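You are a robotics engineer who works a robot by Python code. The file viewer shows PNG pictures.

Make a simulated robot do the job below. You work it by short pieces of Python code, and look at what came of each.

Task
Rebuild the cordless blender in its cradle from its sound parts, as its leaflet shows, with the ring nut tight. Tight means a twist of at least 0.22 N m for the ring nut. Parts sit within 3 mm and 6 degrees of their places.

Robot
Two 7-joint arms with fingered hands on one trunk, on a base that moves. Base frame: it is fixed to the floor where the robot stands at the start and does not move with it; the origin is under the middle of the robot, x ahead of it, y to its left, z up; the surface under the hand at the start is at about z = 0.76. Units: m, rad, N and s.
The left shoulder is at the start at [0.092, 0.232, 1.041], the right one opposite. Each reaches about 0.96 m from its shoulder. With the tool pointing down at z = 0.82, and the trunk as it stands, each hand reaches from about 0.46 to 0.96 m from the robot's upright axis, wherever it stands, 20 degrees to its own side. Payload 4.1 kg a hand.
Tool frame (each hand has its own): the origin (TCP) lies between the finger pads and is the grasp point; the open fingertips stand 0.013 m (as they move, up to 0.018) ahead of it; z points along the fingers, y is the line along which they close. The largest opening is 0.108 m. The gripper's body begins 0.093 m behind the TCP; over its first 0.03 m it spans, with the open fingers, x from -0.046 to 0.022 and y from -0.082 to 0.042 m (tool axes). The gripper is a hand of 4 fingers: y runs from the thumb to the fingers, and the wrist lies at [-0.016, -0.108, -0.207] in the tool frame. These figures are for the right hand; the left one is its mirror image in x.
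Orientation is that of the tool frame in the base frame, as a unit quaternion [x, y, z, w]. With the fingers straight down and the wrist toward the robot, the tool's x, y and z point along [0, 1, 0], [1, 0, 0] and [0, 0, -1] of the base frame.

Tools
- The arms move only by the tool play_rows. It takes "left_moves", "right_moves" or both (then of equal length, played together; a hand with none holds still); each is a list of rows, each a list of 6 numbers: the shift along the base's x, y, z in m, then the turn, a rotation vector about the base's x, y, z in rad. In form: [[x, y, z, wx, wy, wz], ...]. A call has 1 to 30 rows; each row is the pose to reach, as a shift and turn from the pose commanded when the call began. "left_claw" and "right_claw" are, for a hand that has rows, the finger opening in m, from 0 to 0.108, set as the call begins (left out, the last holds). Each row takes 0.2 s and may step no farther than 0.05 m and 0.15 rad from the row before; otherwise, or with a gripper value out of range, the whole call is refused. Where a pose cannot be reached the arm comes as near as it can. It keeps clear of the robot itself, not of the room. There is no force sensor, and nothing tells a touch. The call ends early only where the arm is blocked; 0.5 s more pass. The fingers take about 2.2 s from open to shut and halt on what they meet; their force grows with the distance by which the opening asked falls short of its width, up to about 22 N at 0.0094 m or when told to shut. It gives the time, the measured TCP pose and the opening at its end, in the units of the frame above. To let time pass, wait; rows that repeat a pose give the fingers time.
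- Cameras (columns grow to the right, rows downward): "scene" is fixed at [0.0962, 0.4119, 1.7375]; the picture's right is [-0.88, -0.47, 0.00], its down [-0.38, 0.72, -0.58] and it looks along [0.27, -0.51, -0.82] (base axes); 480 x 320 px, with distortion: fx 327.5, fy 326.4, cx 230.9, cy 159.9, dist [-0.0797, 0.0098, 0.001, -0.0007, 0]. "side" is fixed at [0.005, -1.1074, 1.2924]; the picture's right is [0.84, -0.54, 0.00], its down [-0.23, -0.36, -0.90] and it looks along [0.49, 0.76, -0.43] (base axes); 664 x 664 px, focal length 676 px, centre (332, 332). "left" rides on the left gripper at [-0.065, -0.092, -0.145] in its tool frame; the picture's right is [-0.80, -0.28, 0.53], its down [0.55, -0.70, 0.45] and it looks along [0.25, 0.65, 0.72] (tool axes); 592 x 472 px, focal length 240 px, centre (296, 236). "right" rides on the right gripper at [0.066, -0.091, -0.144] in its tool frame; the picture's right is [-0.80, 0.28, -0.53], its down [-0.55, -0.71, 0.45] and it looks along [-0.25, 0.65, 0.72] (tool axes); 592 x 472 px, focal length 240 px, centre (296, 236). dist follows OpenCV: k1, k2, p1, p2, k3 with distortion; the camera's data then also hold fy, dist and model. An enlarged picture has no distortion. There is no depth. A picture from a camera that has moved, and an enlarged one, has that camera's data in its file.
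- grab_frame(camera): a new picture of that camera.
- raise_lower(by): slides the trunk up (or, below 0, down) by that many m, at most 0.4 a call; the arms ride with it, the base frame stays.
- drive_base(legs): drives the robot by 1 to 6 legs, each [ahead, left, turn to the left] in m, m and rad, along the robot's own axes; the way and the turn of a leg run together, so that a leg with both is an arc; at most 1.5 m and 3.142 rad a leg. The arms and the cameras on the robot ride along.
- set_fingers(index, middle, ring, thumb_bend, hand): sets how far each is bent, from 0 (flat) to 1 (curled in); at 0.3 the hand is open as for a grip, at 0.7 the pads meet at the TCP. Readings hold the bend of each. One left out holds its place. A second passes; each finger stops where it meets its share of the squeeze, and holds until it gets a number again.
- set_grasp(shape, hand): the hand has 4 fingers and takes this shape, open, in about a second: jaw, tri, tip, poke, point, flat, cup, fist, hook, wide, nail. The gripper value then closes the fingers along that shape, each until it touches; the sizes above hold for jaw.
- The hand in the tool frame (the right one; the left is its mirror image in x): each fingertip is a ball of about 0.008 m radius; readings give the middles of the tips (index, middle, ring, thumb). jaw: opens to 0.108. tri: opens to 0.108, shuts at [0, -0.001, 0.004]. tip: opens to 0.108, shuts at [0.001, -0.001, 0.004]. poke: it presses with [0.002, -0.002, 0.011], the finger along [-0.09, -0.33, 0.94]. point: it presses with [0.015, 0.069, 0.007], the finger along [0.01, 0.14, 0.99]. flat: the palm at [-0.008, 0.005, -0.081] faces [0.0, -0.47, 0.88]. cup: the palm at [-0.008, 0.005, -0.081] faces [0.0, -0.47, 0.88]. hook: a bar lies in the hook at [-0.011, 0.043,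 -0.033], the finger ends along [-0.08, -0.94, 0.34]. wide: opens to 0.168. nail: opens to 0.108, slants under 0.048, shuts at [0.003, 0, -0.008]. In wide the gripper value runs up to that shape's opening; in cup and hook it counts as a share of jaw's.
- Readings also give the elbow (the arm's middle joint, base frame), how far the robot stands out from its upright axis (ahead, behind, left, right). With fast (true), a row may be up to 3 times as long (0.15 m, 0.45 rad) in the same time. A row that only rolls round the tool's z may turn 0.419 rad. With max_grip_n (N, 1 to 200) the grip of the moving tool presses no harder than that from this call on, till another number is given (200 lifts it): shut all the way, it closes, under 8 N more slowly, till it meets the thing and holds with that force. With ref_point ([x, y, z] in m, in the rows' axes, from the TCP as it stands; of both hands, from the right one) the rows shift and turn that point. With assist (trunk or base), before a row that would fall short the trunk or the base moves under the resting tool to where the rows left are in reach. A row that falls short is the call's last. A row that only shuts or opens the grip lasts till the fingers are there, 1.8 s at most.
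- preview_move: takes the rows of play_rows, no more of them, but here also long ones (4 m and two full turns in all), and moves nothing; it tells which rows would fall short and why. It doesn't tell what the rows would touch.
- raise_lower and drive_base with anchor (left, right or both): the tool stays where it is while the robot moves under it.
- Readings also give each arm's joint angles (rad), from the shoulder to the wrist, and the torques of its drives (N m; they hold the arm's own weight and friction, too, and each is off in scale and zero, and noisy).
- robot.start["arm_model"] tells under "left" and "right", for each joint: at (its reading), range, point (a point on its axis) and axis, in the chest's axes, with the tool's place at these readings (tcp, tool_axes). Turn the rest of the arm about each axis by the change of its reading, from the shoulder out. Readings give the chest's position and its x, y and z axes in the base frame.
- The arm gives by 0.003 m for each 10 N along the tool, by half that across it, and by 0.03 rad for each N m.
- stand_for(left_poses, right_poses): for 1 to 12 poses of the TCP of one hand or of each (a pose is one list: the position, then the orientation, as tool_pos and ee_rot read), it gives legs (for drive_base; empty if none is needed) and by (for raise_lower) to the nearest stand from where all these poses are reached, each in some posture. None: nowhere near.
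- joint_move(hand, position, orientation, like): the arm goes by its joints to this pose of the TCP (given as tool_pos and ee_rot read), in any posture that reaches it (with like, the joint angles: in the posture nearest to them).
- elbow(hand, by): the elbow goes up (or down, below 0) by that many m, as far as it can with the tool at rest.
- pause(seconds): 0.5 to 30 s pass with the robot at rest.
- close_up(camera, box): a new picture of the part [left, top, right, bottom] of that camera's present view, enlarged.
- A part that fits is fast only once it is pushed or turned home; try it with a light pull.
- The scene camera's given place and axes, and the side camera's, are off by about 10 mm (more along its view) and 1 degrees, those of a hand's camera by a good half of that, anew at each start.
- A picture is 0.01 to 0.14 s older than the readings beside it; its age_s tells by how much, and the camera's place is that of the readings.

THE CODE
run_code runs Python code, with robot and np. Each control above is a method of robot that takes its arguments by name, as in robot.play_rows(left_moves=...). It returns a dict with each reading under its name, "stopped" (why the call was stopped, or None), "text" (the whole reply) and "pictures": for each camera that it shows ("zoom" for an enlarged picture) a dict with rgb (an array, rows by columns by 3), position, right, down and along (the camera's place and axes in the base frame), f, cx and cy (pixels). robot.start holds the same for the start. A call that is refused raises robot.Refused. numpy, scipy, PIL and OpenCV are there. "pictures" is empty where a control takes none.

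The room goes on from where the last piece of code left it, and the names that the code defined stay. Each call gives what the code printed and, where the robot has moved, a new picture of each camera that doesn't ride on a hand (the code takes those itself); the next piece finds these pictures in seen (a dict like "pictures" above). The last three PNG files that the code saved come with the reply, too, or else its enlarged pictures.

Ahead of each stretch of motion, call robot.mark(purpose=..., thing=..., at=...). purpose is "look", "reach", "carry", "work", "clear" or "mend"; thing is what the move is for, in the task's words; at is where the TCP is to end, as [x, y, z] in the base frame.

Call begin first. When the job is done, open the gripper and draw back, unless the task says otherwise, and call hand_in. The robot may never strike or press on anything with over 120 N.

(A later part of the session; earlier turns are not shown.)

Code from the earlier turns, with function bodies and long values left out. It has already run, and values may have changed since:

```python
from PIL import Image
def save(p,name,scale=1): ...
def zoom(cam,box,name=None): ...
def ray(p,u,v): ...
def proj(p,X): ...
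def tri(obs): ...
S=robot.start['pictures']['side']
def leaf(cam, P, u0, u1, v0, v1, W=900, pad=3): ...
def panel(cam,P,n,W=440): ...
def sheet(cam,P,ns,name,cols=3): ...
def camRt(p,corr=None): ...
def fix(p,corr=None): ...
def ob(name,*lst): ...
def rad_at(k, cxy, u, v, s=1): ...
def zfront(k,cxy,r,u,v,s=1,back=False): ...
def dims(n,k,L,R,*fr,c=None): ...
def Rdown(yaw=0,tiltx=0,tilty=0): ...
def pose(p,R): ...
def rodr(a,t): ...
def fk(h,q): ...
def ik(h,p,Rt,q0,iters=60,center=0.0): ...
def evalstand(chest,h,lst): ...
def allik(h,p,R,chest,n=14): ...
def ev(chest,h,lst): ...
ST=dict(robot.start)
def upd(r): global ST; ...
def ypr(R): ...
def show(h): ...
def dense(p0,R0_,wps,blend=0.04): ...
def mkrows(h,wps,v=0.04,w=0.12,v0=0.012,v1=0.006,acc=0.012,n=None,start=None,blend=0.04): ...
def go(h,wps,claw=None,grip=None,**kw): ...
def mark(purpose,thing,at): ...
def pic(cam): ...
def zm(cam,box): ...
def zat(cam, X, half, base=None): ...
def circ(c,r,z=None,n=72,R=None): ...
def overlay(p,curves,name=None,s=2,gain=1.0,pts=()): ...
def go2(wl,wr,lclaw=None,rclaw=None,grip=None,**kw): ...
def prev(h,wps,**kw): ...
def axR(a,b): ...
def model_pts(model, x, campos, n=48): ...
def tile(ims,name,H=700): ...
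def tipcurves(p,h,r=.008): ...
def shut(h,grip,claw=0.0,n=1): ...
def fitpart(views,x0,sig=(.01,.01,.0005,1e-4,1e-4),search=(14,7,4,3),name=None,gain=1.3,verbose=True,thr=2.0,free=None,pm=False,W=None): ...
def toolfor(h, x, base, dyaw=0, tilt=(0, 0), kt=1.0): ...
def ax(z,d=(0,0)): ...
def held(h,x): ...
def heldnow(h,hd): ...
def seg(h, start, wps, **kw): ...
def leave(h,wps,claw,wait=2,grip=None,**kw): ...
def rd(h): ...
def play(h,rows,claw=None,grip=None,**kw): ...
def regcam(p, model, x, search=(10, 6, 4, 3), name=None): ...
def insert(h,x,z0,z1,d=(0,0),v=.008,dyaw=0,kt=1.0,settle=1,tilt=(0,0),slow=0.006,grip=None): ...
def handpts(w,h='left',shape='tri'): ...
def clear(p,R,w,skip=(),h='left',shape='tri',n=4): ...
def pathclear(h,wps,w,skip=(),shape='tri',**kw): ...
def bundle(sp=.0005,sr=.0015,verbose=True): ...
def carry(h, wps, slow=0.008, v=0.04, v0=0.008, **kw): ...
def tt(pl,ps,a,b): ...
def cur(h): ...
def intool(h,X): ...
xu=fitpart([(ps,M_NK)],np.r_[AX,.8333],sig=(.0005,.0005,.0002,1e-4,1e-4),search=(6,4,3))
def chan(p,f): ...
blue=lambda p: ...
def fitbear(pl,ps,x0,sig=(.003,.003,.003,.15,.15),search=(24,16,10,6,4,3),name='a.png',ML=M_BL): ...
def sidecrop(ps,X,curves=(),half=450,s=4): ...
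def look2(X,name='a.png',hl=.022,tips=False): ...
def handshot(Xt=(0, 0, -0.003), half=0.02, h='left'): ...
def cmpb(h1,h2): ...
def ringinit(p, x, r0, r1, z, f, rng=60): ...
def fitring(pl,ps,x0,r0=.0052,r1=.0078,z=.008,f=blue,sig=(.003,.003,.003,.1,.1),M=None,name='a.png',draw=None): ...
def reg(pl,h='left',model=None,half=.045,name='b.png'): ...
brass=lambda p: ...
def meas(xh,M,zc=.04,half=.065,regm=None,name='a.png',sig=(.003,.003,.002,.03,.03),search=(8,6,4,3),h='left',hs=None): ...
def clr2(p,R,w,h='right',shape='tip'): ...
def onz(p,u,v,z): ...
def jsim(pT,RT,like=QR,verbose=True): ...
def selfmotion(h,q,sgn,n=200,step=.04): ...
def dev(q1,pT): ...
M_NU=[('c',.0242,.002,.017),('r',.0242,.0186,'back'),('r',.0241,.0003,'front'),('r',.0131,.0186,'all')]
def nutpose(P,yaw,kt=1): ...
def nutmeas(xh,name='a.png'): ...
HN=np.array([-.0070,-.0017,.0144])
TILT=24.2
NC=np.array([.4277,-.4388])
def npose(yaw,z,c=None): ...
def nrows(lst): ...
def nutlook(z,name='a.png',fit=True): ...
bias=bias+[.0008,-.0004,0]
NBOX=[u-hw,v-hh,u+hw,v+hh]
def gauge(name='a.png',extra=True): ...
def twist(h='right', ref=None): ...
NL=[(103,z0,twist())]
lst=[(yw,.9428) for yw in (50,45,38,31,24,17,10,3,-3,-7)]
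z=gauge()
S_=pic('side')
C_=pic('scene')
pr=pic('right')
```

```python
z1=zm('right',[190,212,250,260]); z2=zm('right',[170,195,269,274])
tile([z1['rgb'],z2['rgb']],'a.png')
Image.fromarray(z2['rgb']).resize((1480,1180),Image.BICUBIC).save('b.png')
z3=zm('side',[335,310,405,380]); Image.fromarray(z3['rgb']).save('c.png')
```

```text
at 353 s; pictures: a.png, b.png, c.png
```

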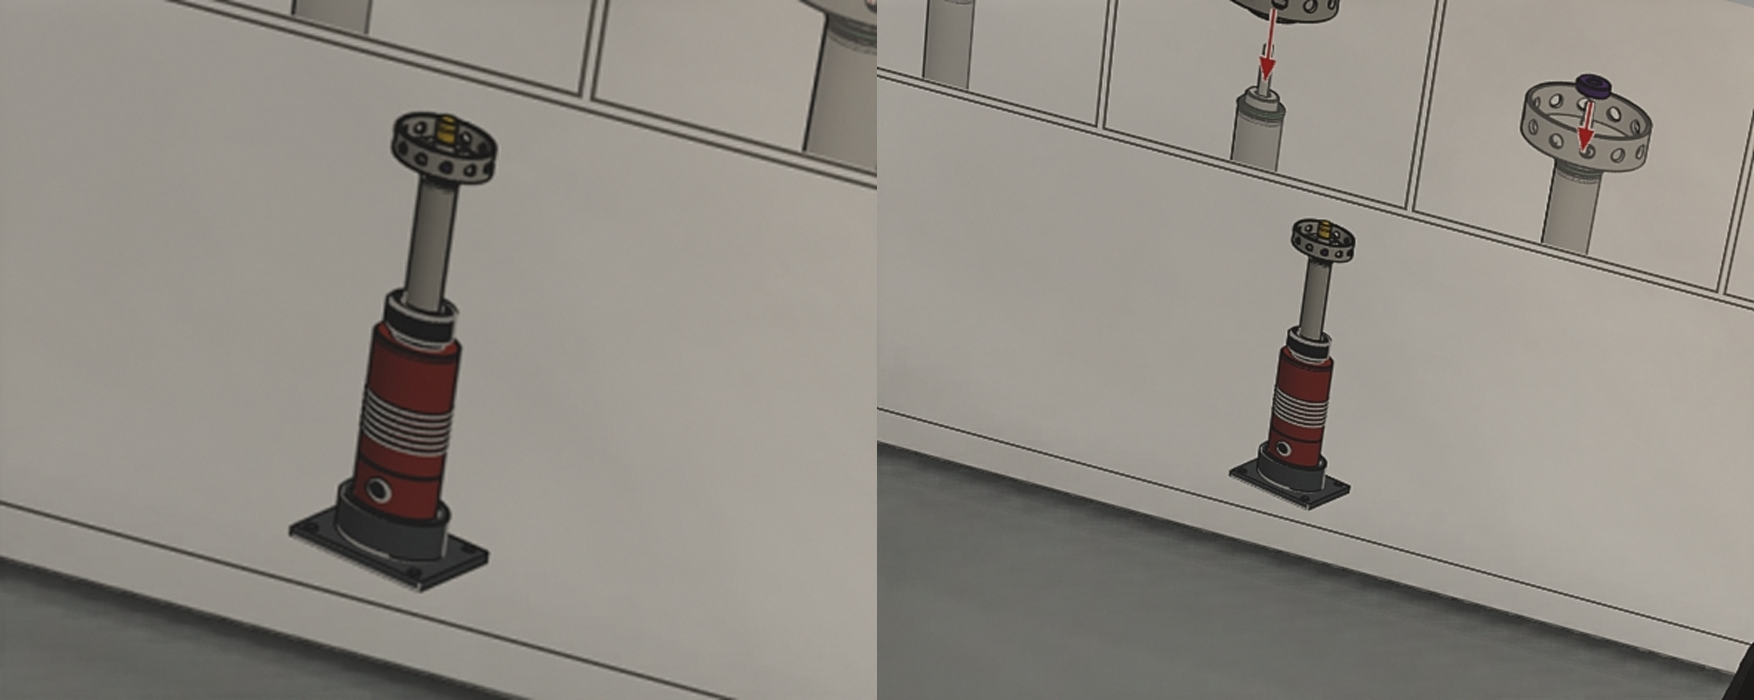

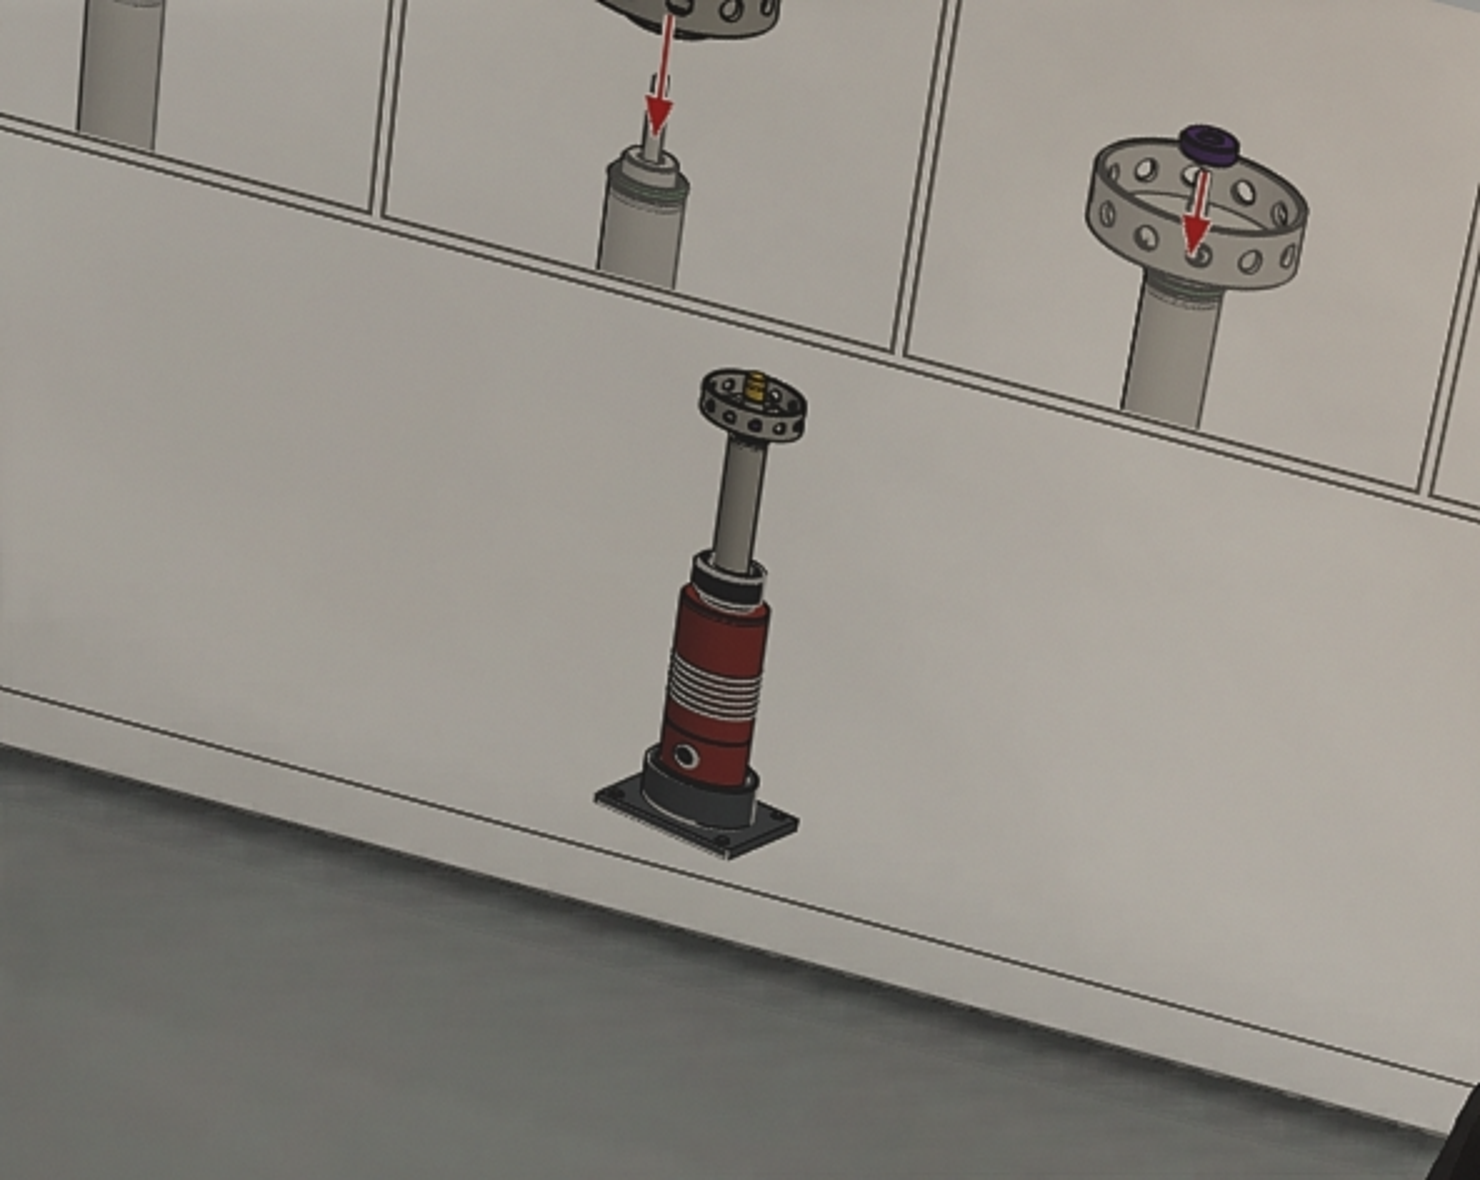

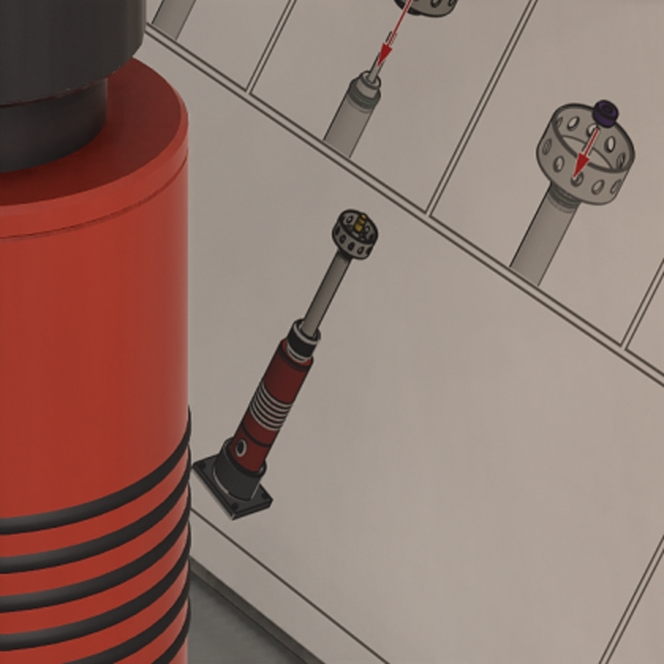

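```python
dl=np.array([.0013,.0002,0]); HN=HN+Rdown(103,0,TILT).T@dl; bias=bias-dl
print(HN,bias)
def ramp(a,b,step=8.4):
    # smooth yaw ramp from a to b
    n=int(np.ceil(abs(b-a)/step))+1
    w=np.ones(n); w[0]=w[-1]=.5; w=w/w.sum()
    return a+(b-a)*np.cumsum(w)
def back(y0,y1,z0,z1,claw=.058,wait=3):
    ys=ramp(y0,y1); zs=z0+(z1-z0)*(ys-y0)/(y1-y0)
    rows=[[0]*6]*wait+nrows(list(zip(ys,zs)))
    mark('reach','ring nut',npose(y1,z1)[0])
    r=play('right',rows,claw=claw); show('right'); return r
r=back(-7,104,.9428,.9440)
z=gauge('a.png'); y=nutlook(z,'b.png',fit=False)
```

```text
[-0.0082 -0.0018  0.0139] [ 0.0012 -0.001  -0.0003]
  read-cmd mm [ 0.4 -0.  -1.1] mrad [-0.8  2.   1.9]
right t 358.1 [ 0.4244 -0.4365  0.9603] ypr [104.   -0.   24.2] w 0.0606 tip q [ 1.24  0.8  -0.77  1.36  2.14 -1.83 -0.7 ] elb [0.2436, -0.6783, 1.0841]
  cam shift mm [-0.52  0.3  -0.59]
nut bottom z 0.9451 score 1.62
at 358 s; pictures: scene, side, a.png, b.png
```

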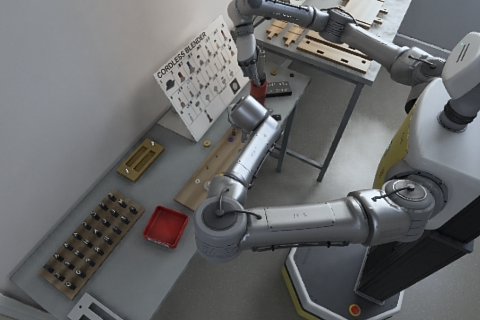

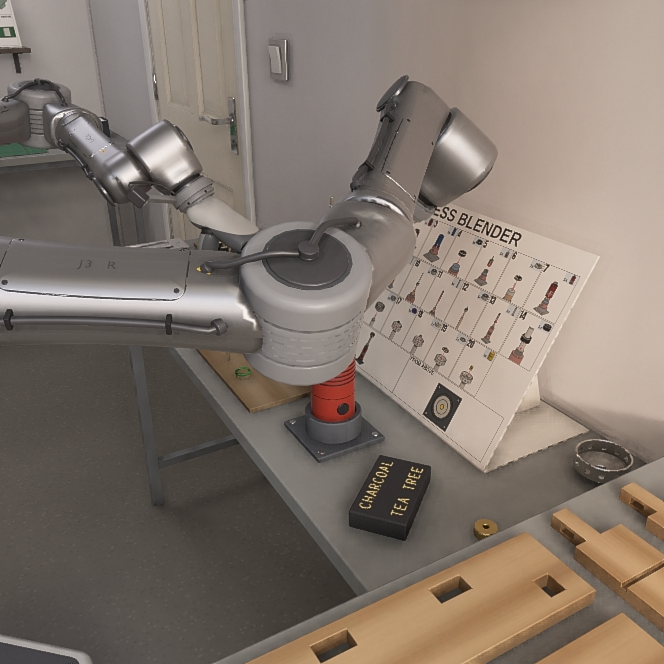

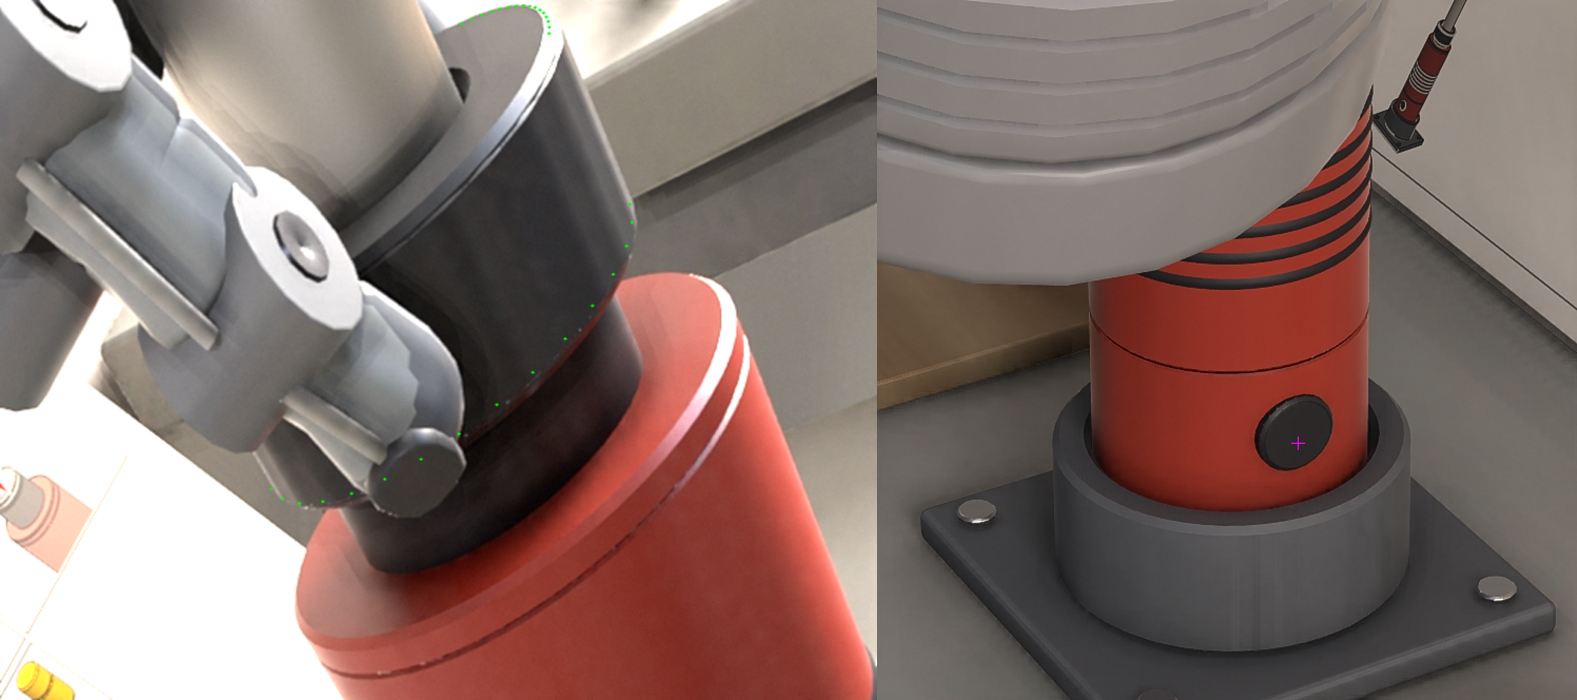

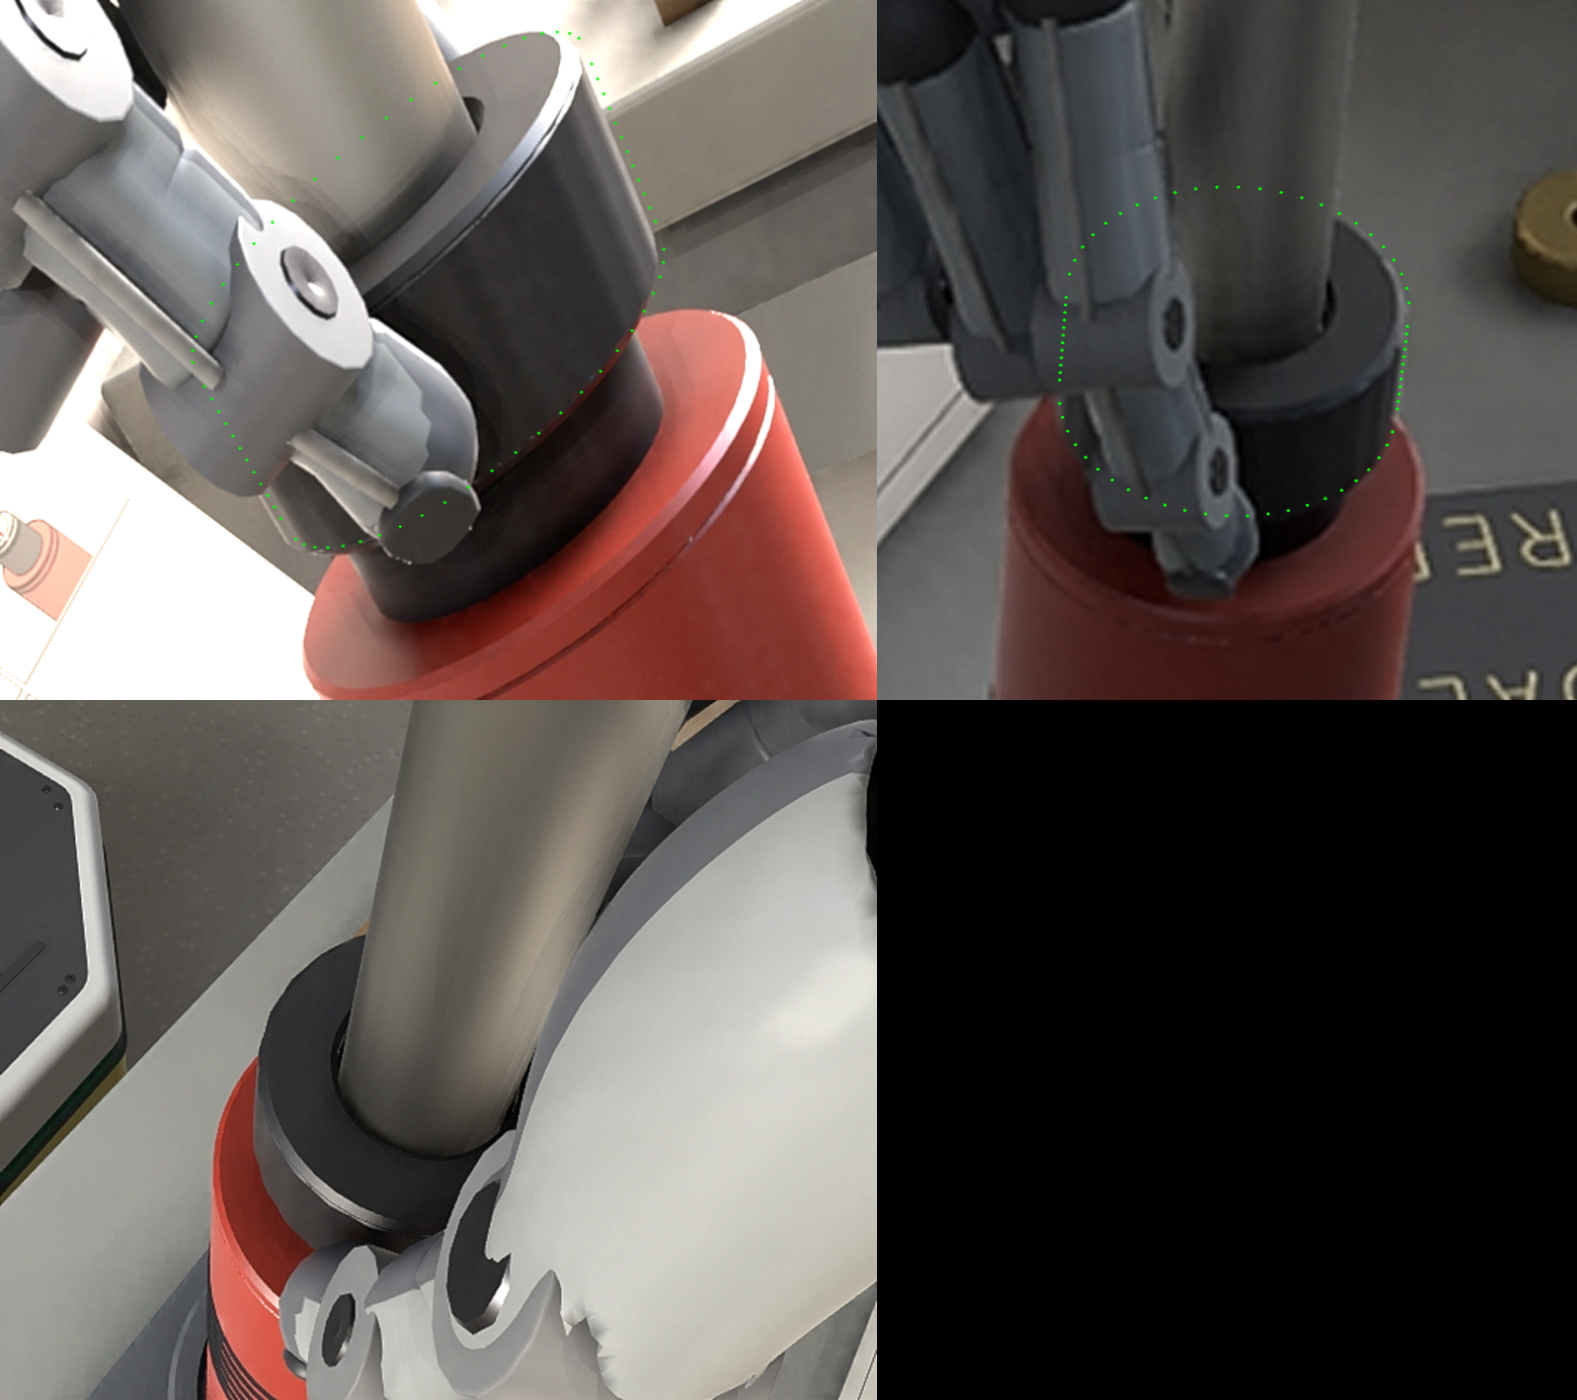

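```python
def stroke(y0,y1,z0,z1,grip=14,do_shut=True):
    mark('work','ring nut',npose(y1,z1)[0])
    if do_shut: shut('right',grip); a0=twist()
    ys=ramp(y0,y1); zs=z0+(z1-z0)*(ys-y0)/(y1-y0)
    r=play('right',nrows(list(zip(ys,zs)))); show('right'); print(r['right_fingertips'][0],r['right_fingertips'][3],r['right_joint torques']); NL.append(twist()); return r
def hshift():
    pl=zm('left',NBOX); regcam(pl,[('r',.0297,.0977,(-100,100)),('c',.03,.06,.094)],xu,search=(8,5,3)); return pl
r=stroke(104,-8,.9440,.9430)
pl=hshift(); y=nutlook(.9443,'b.png',fit=False)
```

```text
read-cmd mm [ 0.4 -0.4 -1.1] mrad [-3.1  1.7  0.4]
right t 359.8 [ 0.4244 -0.4365  0.9603] ypr [104.   -0.   24.2] w 0.0414 tip q [ 1.24  0.8  -0.77  1.37  2.14 -1.83 -0.7 ] elb [0.2436, -0.6783, 1.0841]
[[-0.0004, 0.0246, 0.0044], [-0.0083, -0.0037, -0.0565], [-0.0269, -0.0065, -0.0654], [-0.0031, -0.0328, 0.0028]] [0.57, 0.97, 0.98, 0.54]
  read-cmd mm [-0.8 -0.8  0.4] mrad [-0.7  1.9  2.5]
right t 363.3 [ 0.4286 -0.4363  0.9593] ypr [-8.   0.  24.2] w 0.0403 tip q [ 0.95  1.2  -0.87  2.32  0.88 -1.22  1.64] elb [0.1263, -0.8052, 1.0765]
[-0.0004, 0.0246, 0.0044] [-0.0028, -0.032, 0.0026] [18.46, 9.18, 8.14, 1.04, -0.86, 0.34, -0.03]
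  cam shift mm [ 1.01  1.36 -0.49]
at 363 s; pictures: scene, side, b.png
```

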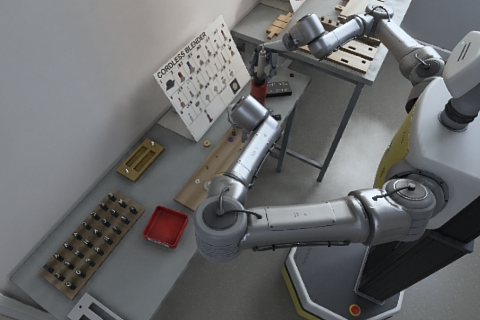

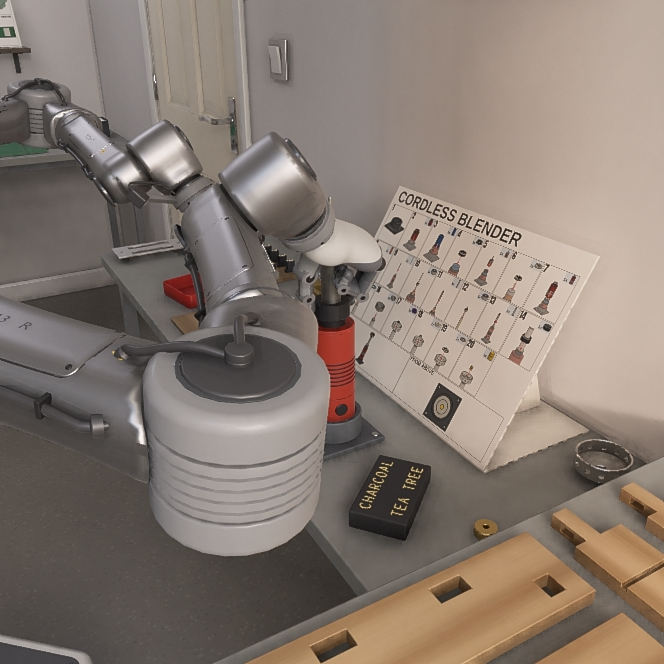

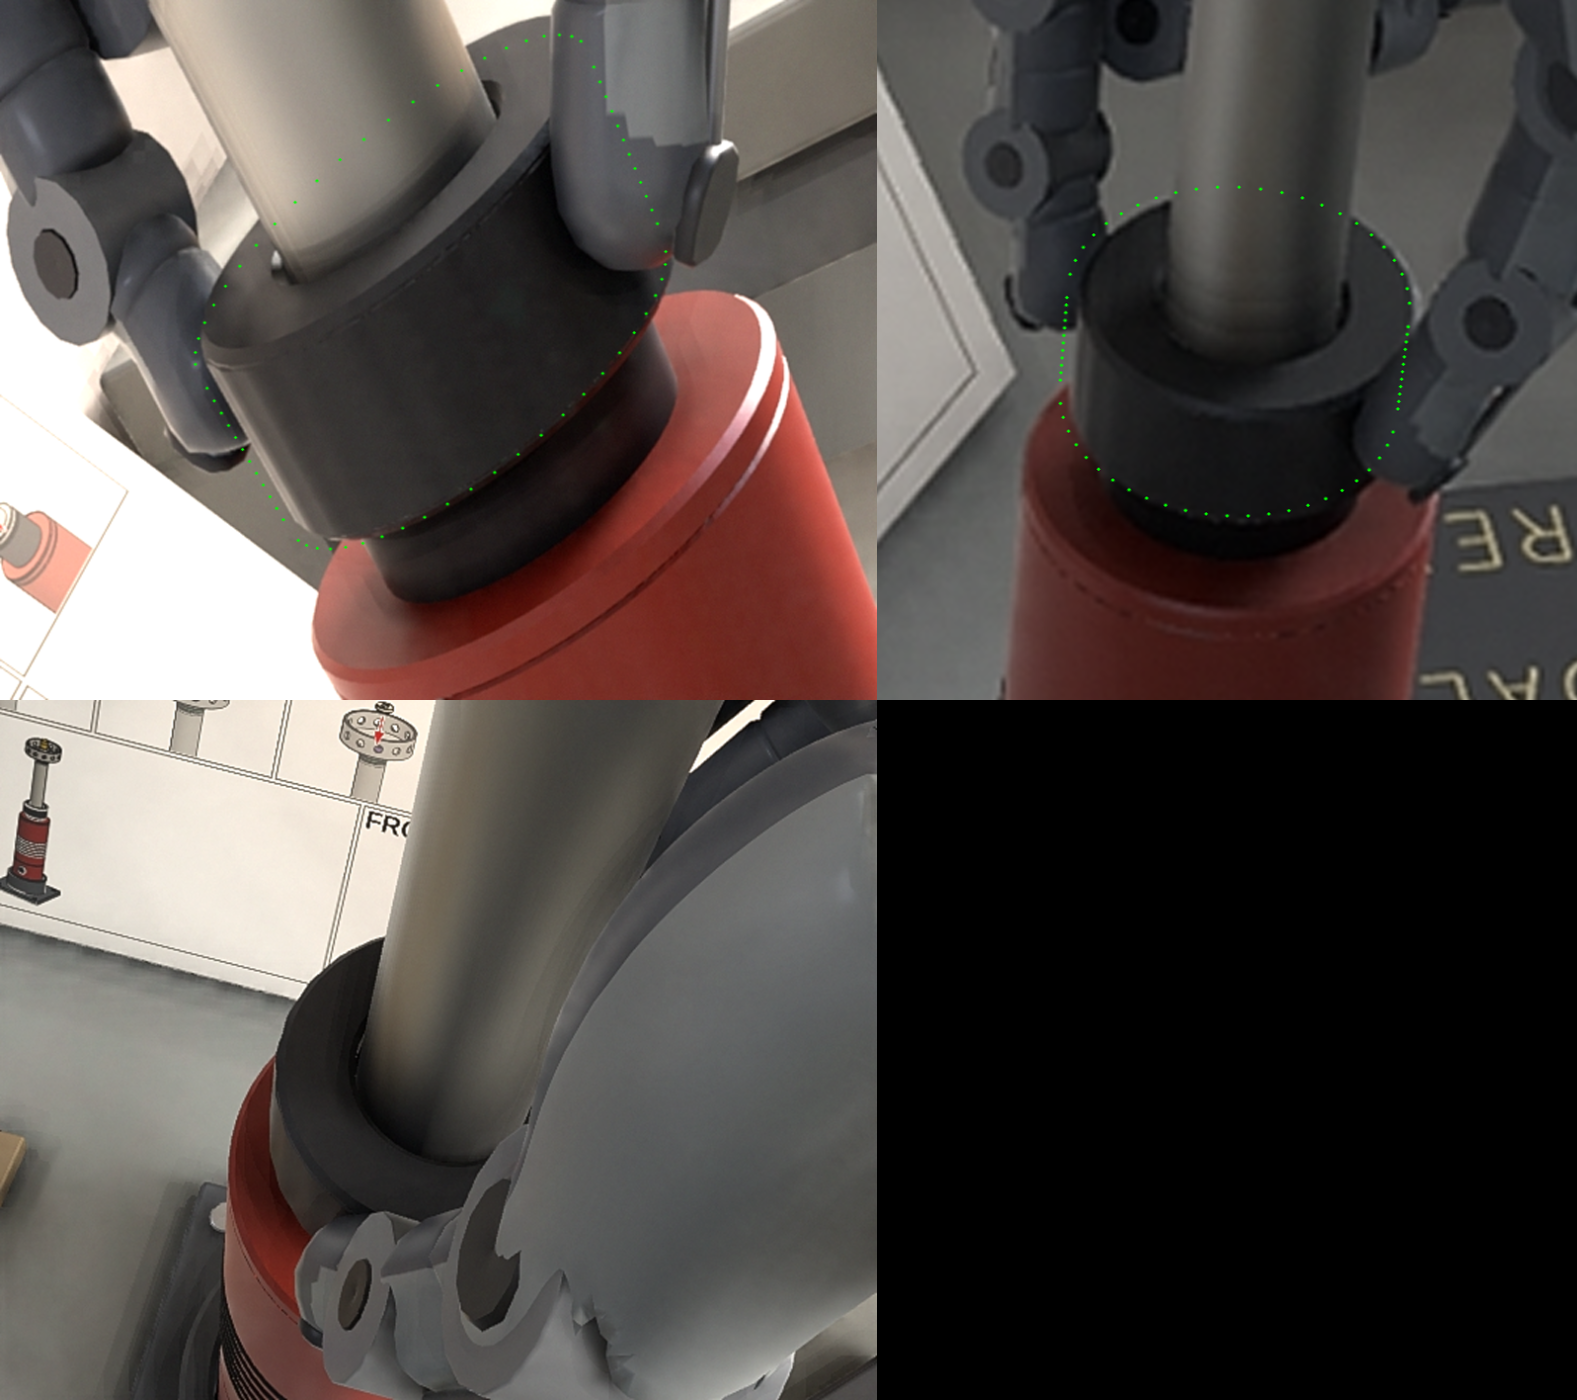

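```python
RB=[215,215,365,335]
pr_h=zm('right',RB)
mark('clear','ring nut',cur('right')[0])
r=play('right',[[0]*6],claw=.058); show('right')
pr_a=zm('right',RB); Ta=rd('right'); Ca=cur('right'); pl=hshift()
r=back(-8,104,.9430,.9435,wait=0)
pr_b=zm('right',RB); Tb=rd('right'); Cb=cur('right')
z=gauge('a.png',extra=False)
tile([pr_h['rgb'],pr_a['rgb'],pr_b['rgb']],'b.png')
```

```text
  read-cmd mm [-1.2 -1.   0.5] mrad [3.3 0.3 2.2]
right t 365.0 [ 0.4286 -0.4363  0.9593] ypr [-8.   0.  24.2] w 0.0615 tip q [ 0.94  1.2  -0.87  2.32  0.88 -1.22  1.64] elb [0.1263, -0.8052, 1.0765]
  cam shift mm [-0.13  0.75 -0.75]
  read-cmd mm [ 0.3  0.1 -0.7] mrad [5.  2.7 0.6]
right t 368.5 [ 0.4244 -0.4365  0.9598] ypr [104.   -0.   24.2] w 0.0604 tip q [ 1.25  0.81 -0.79  1.36  2.15 -1.81 -0.72] elb [0.2455, -0.6773, 1.0924]
  cam shift mm [-0.07  0.88 -0.89]
nut bottom z 0.9446 score 1.57
at 368 s; pictures: scene, side, a.png, b.png
```

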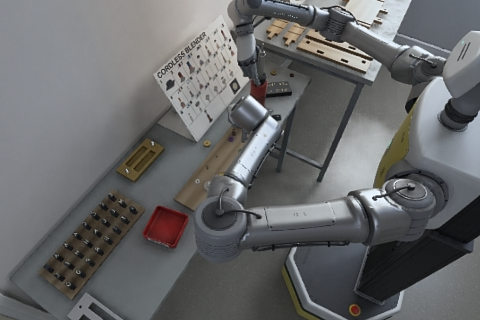

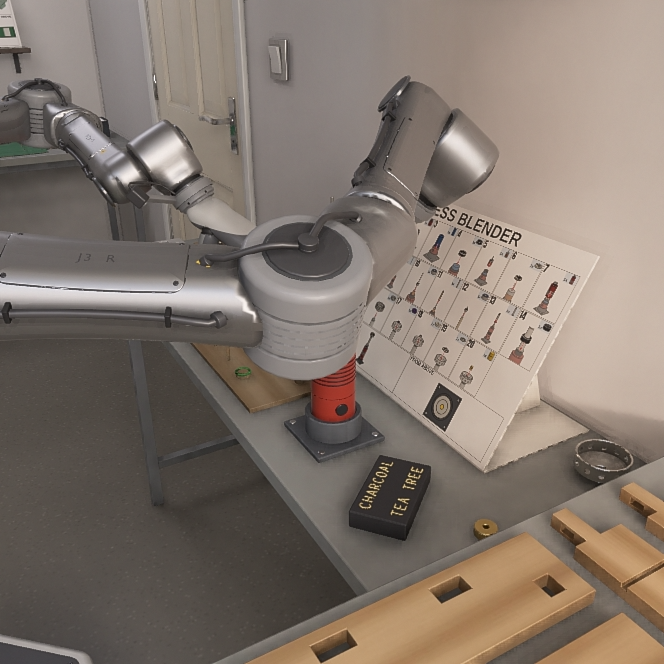

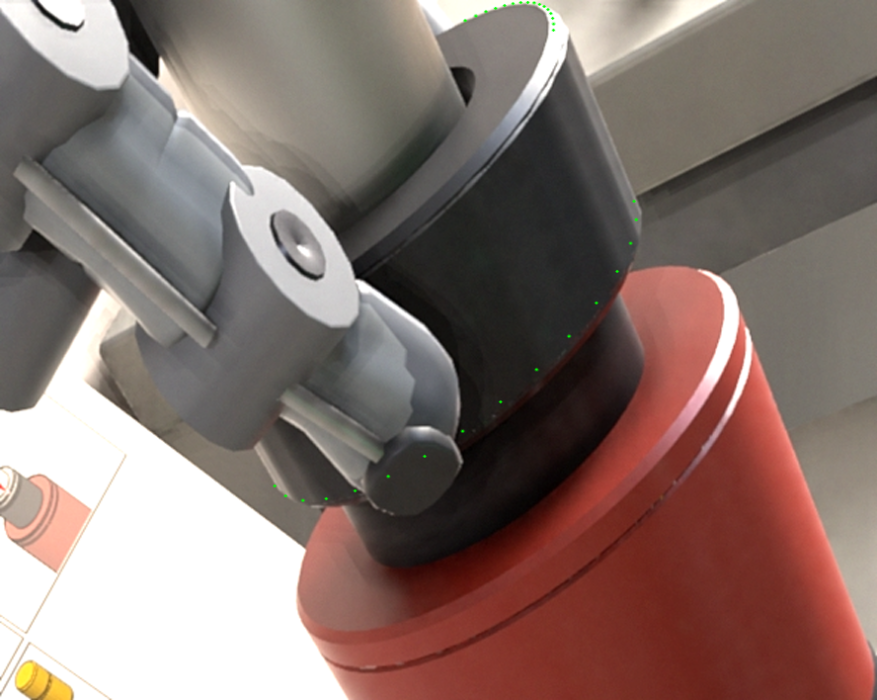

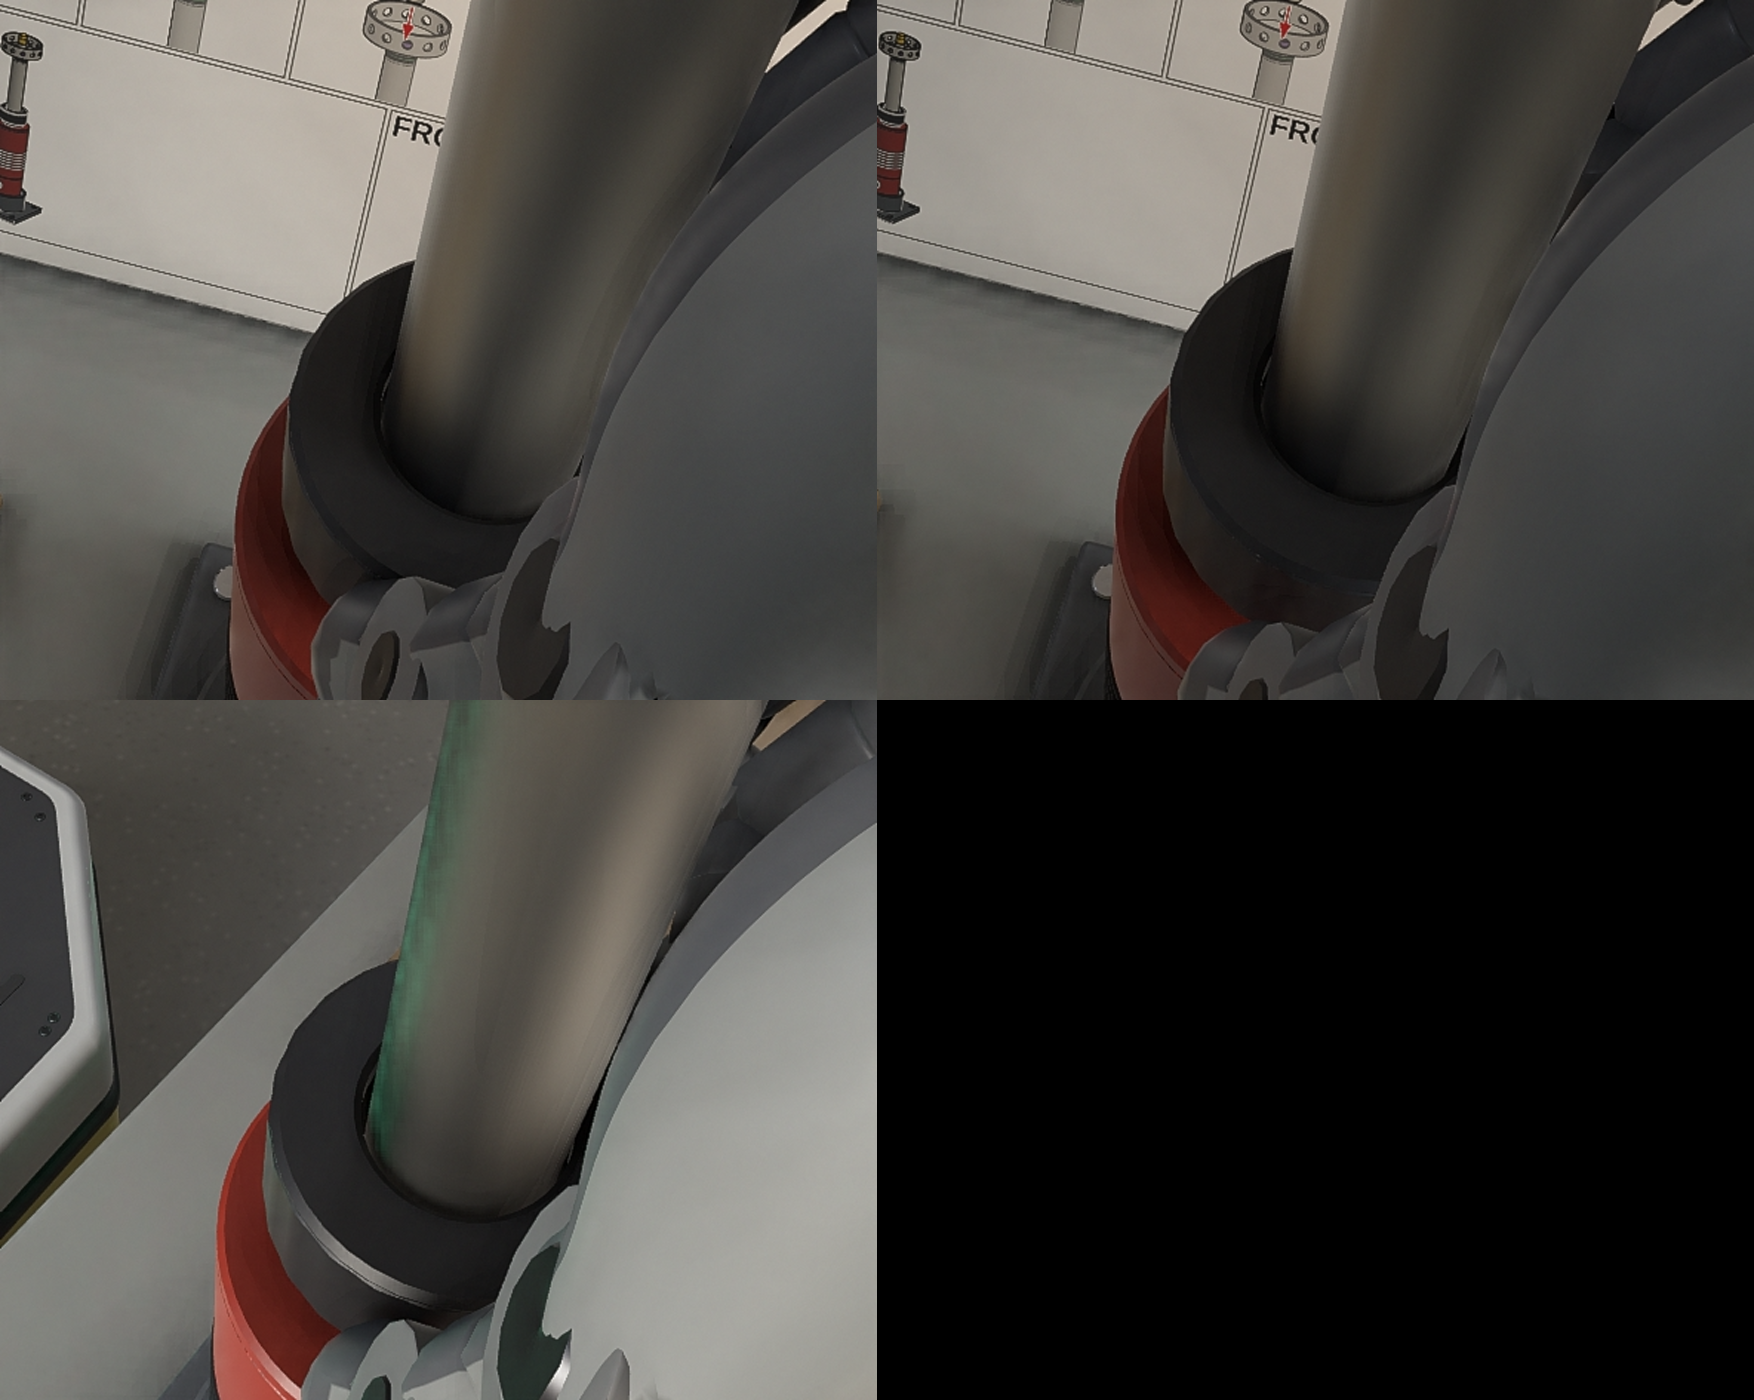

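```python
M_NR=[('r',.0242,.0186,(-175,-60)),('r',.0131,.0188,(-100,10)),('r',.0297,-.0136,(-110,-50)),('c',.0125,.022,.06,(-1,)),('c',.0125,.045,.07,(1,))]
res_=[]
ims=[]
for p_,T_,C_ in ((pr_a,Ta,Ca),(pr_b,Tb,Cb)):
    y=fitpart([(p_,M_NR)],np.r_[NC,.9446,0,0],sig=(.004,.004,1e-5,1e-4,1e-4),search=(22,12,7,4,3))
    ims.append(overlay(p_,[model_pts(M_NR,y,fix(p_)['position'])[0]],s=1.5,gain=1.4))
    a=(y[:3]-T_[0])@T_[1]; print('in tool',np.round(a*1e3,1),'horizontal offset from HN (tool x,y)',np.round(((a-HN)@T_[1].T)@Rdown(0 if 0 else (np.degrees(np.arctan2(T_[1][1,1],T_[1][0,1]))))*1e3,1)); res_.append(a)
tile(ims,'a.png')
```

```text
fit [ 0.4268 -0.4398  0.9446] tilt deg [ 0. -0.] med px [('right', 0.53, 94)]
in tool [-8.6 -0.2 12.8] horizontal offset from HN (tool x,y) [-0.8  1.6 -0.8]
fit [ 0.4271 -0.4413  0.9446] tilt deg [ 0. -0.] med px [('right', 0.63, 93)]
in tool [-7.  -5.4 12.7] horizontal offset from HN (tool x,y) [ 0.6 -3.6 -1.5]
at 368 s; pictures: a.png
```

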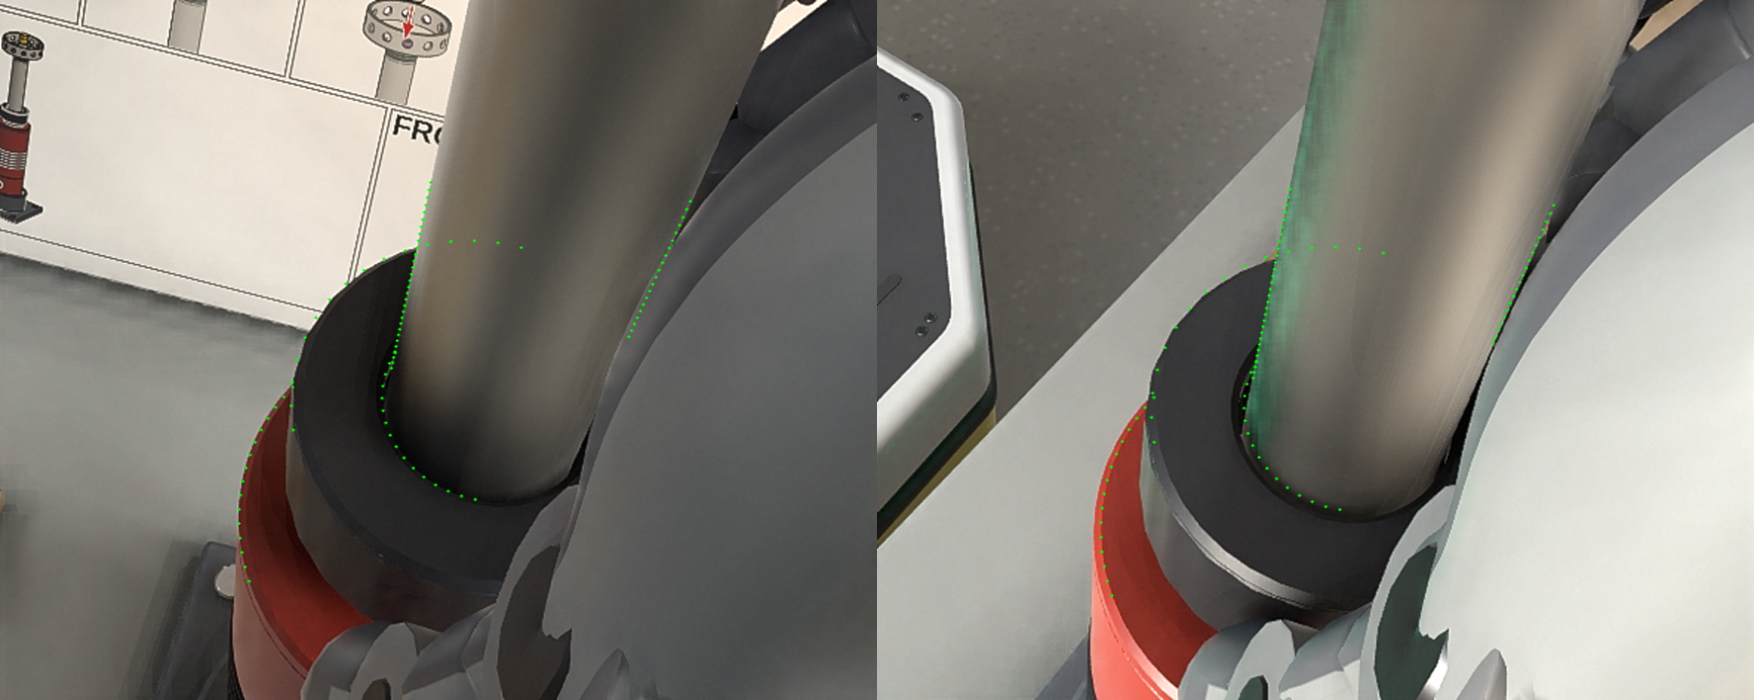

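```python
M_NR=[('r',.0242,.0186,(-150,-95)),('r',.0242,.0186,(-150,-95)),('c',.0245,.002,.016,(-1,)),('r',.0297,-.0136,(-110,-70)),('r',.0137,.019,(-120,0))]
res_=[]
ims=[]
for p_,T_,C_,x0 in ((pr_a,Ta,Ca,[.4268,-.4395]),(pr_b,Tb,Cb,[.4262,-.4425])):
    y=fitpart([(p_,M_NR)],np.r_[x0,.9446,0,0],sig=(.004,.004,1e-5,1e-4,1e-4),search=(12,7,4,3))
    ims.append(overlay(p_,[model_pts(M_NR,y,fix(p_)['position'])[0]],s=1.5,gain=1.4))
    a=(y[:3]-T_[0])@T_[1]; print('in tool',np.round(a*1e3,1),'horizontal offset from HN (tool x,y)',np.round(((a-HN)@T_[1].T)@Rdown(0 if 0 else (np.degrees(np.arctan2(T_[1][1,1],T_[1][0,1]))))*1e3,1), 'read-cur',np.round((T_[0]-C_[0])*1e3,1)); res_.append(a)
tile(ims,'a.png')
```

```text
fit [ 0.4269 -0.4401  0.9446] tilt deg [-0. -0.] med px [('right', 0.5, 70)]
in tool [-8.8 -0.1 12.7] horizontal offset from HN (tool x,y) [-1.1  1.7 -0.8] read-cur [-1.2 -1.   0.5]
fit [ 0.4271 -0.4424  0.9446] tilt deg [0. 0.] med px [('right', 0.78, 70)]
in tool [-6.8 -6.5 12.8] horizontal offset from HN (tool x,y) [ 0.9 -4.7 -1.5] read-cur [ 0.3  0.1 -0.7]
at 368 s; pictures: a.png
```

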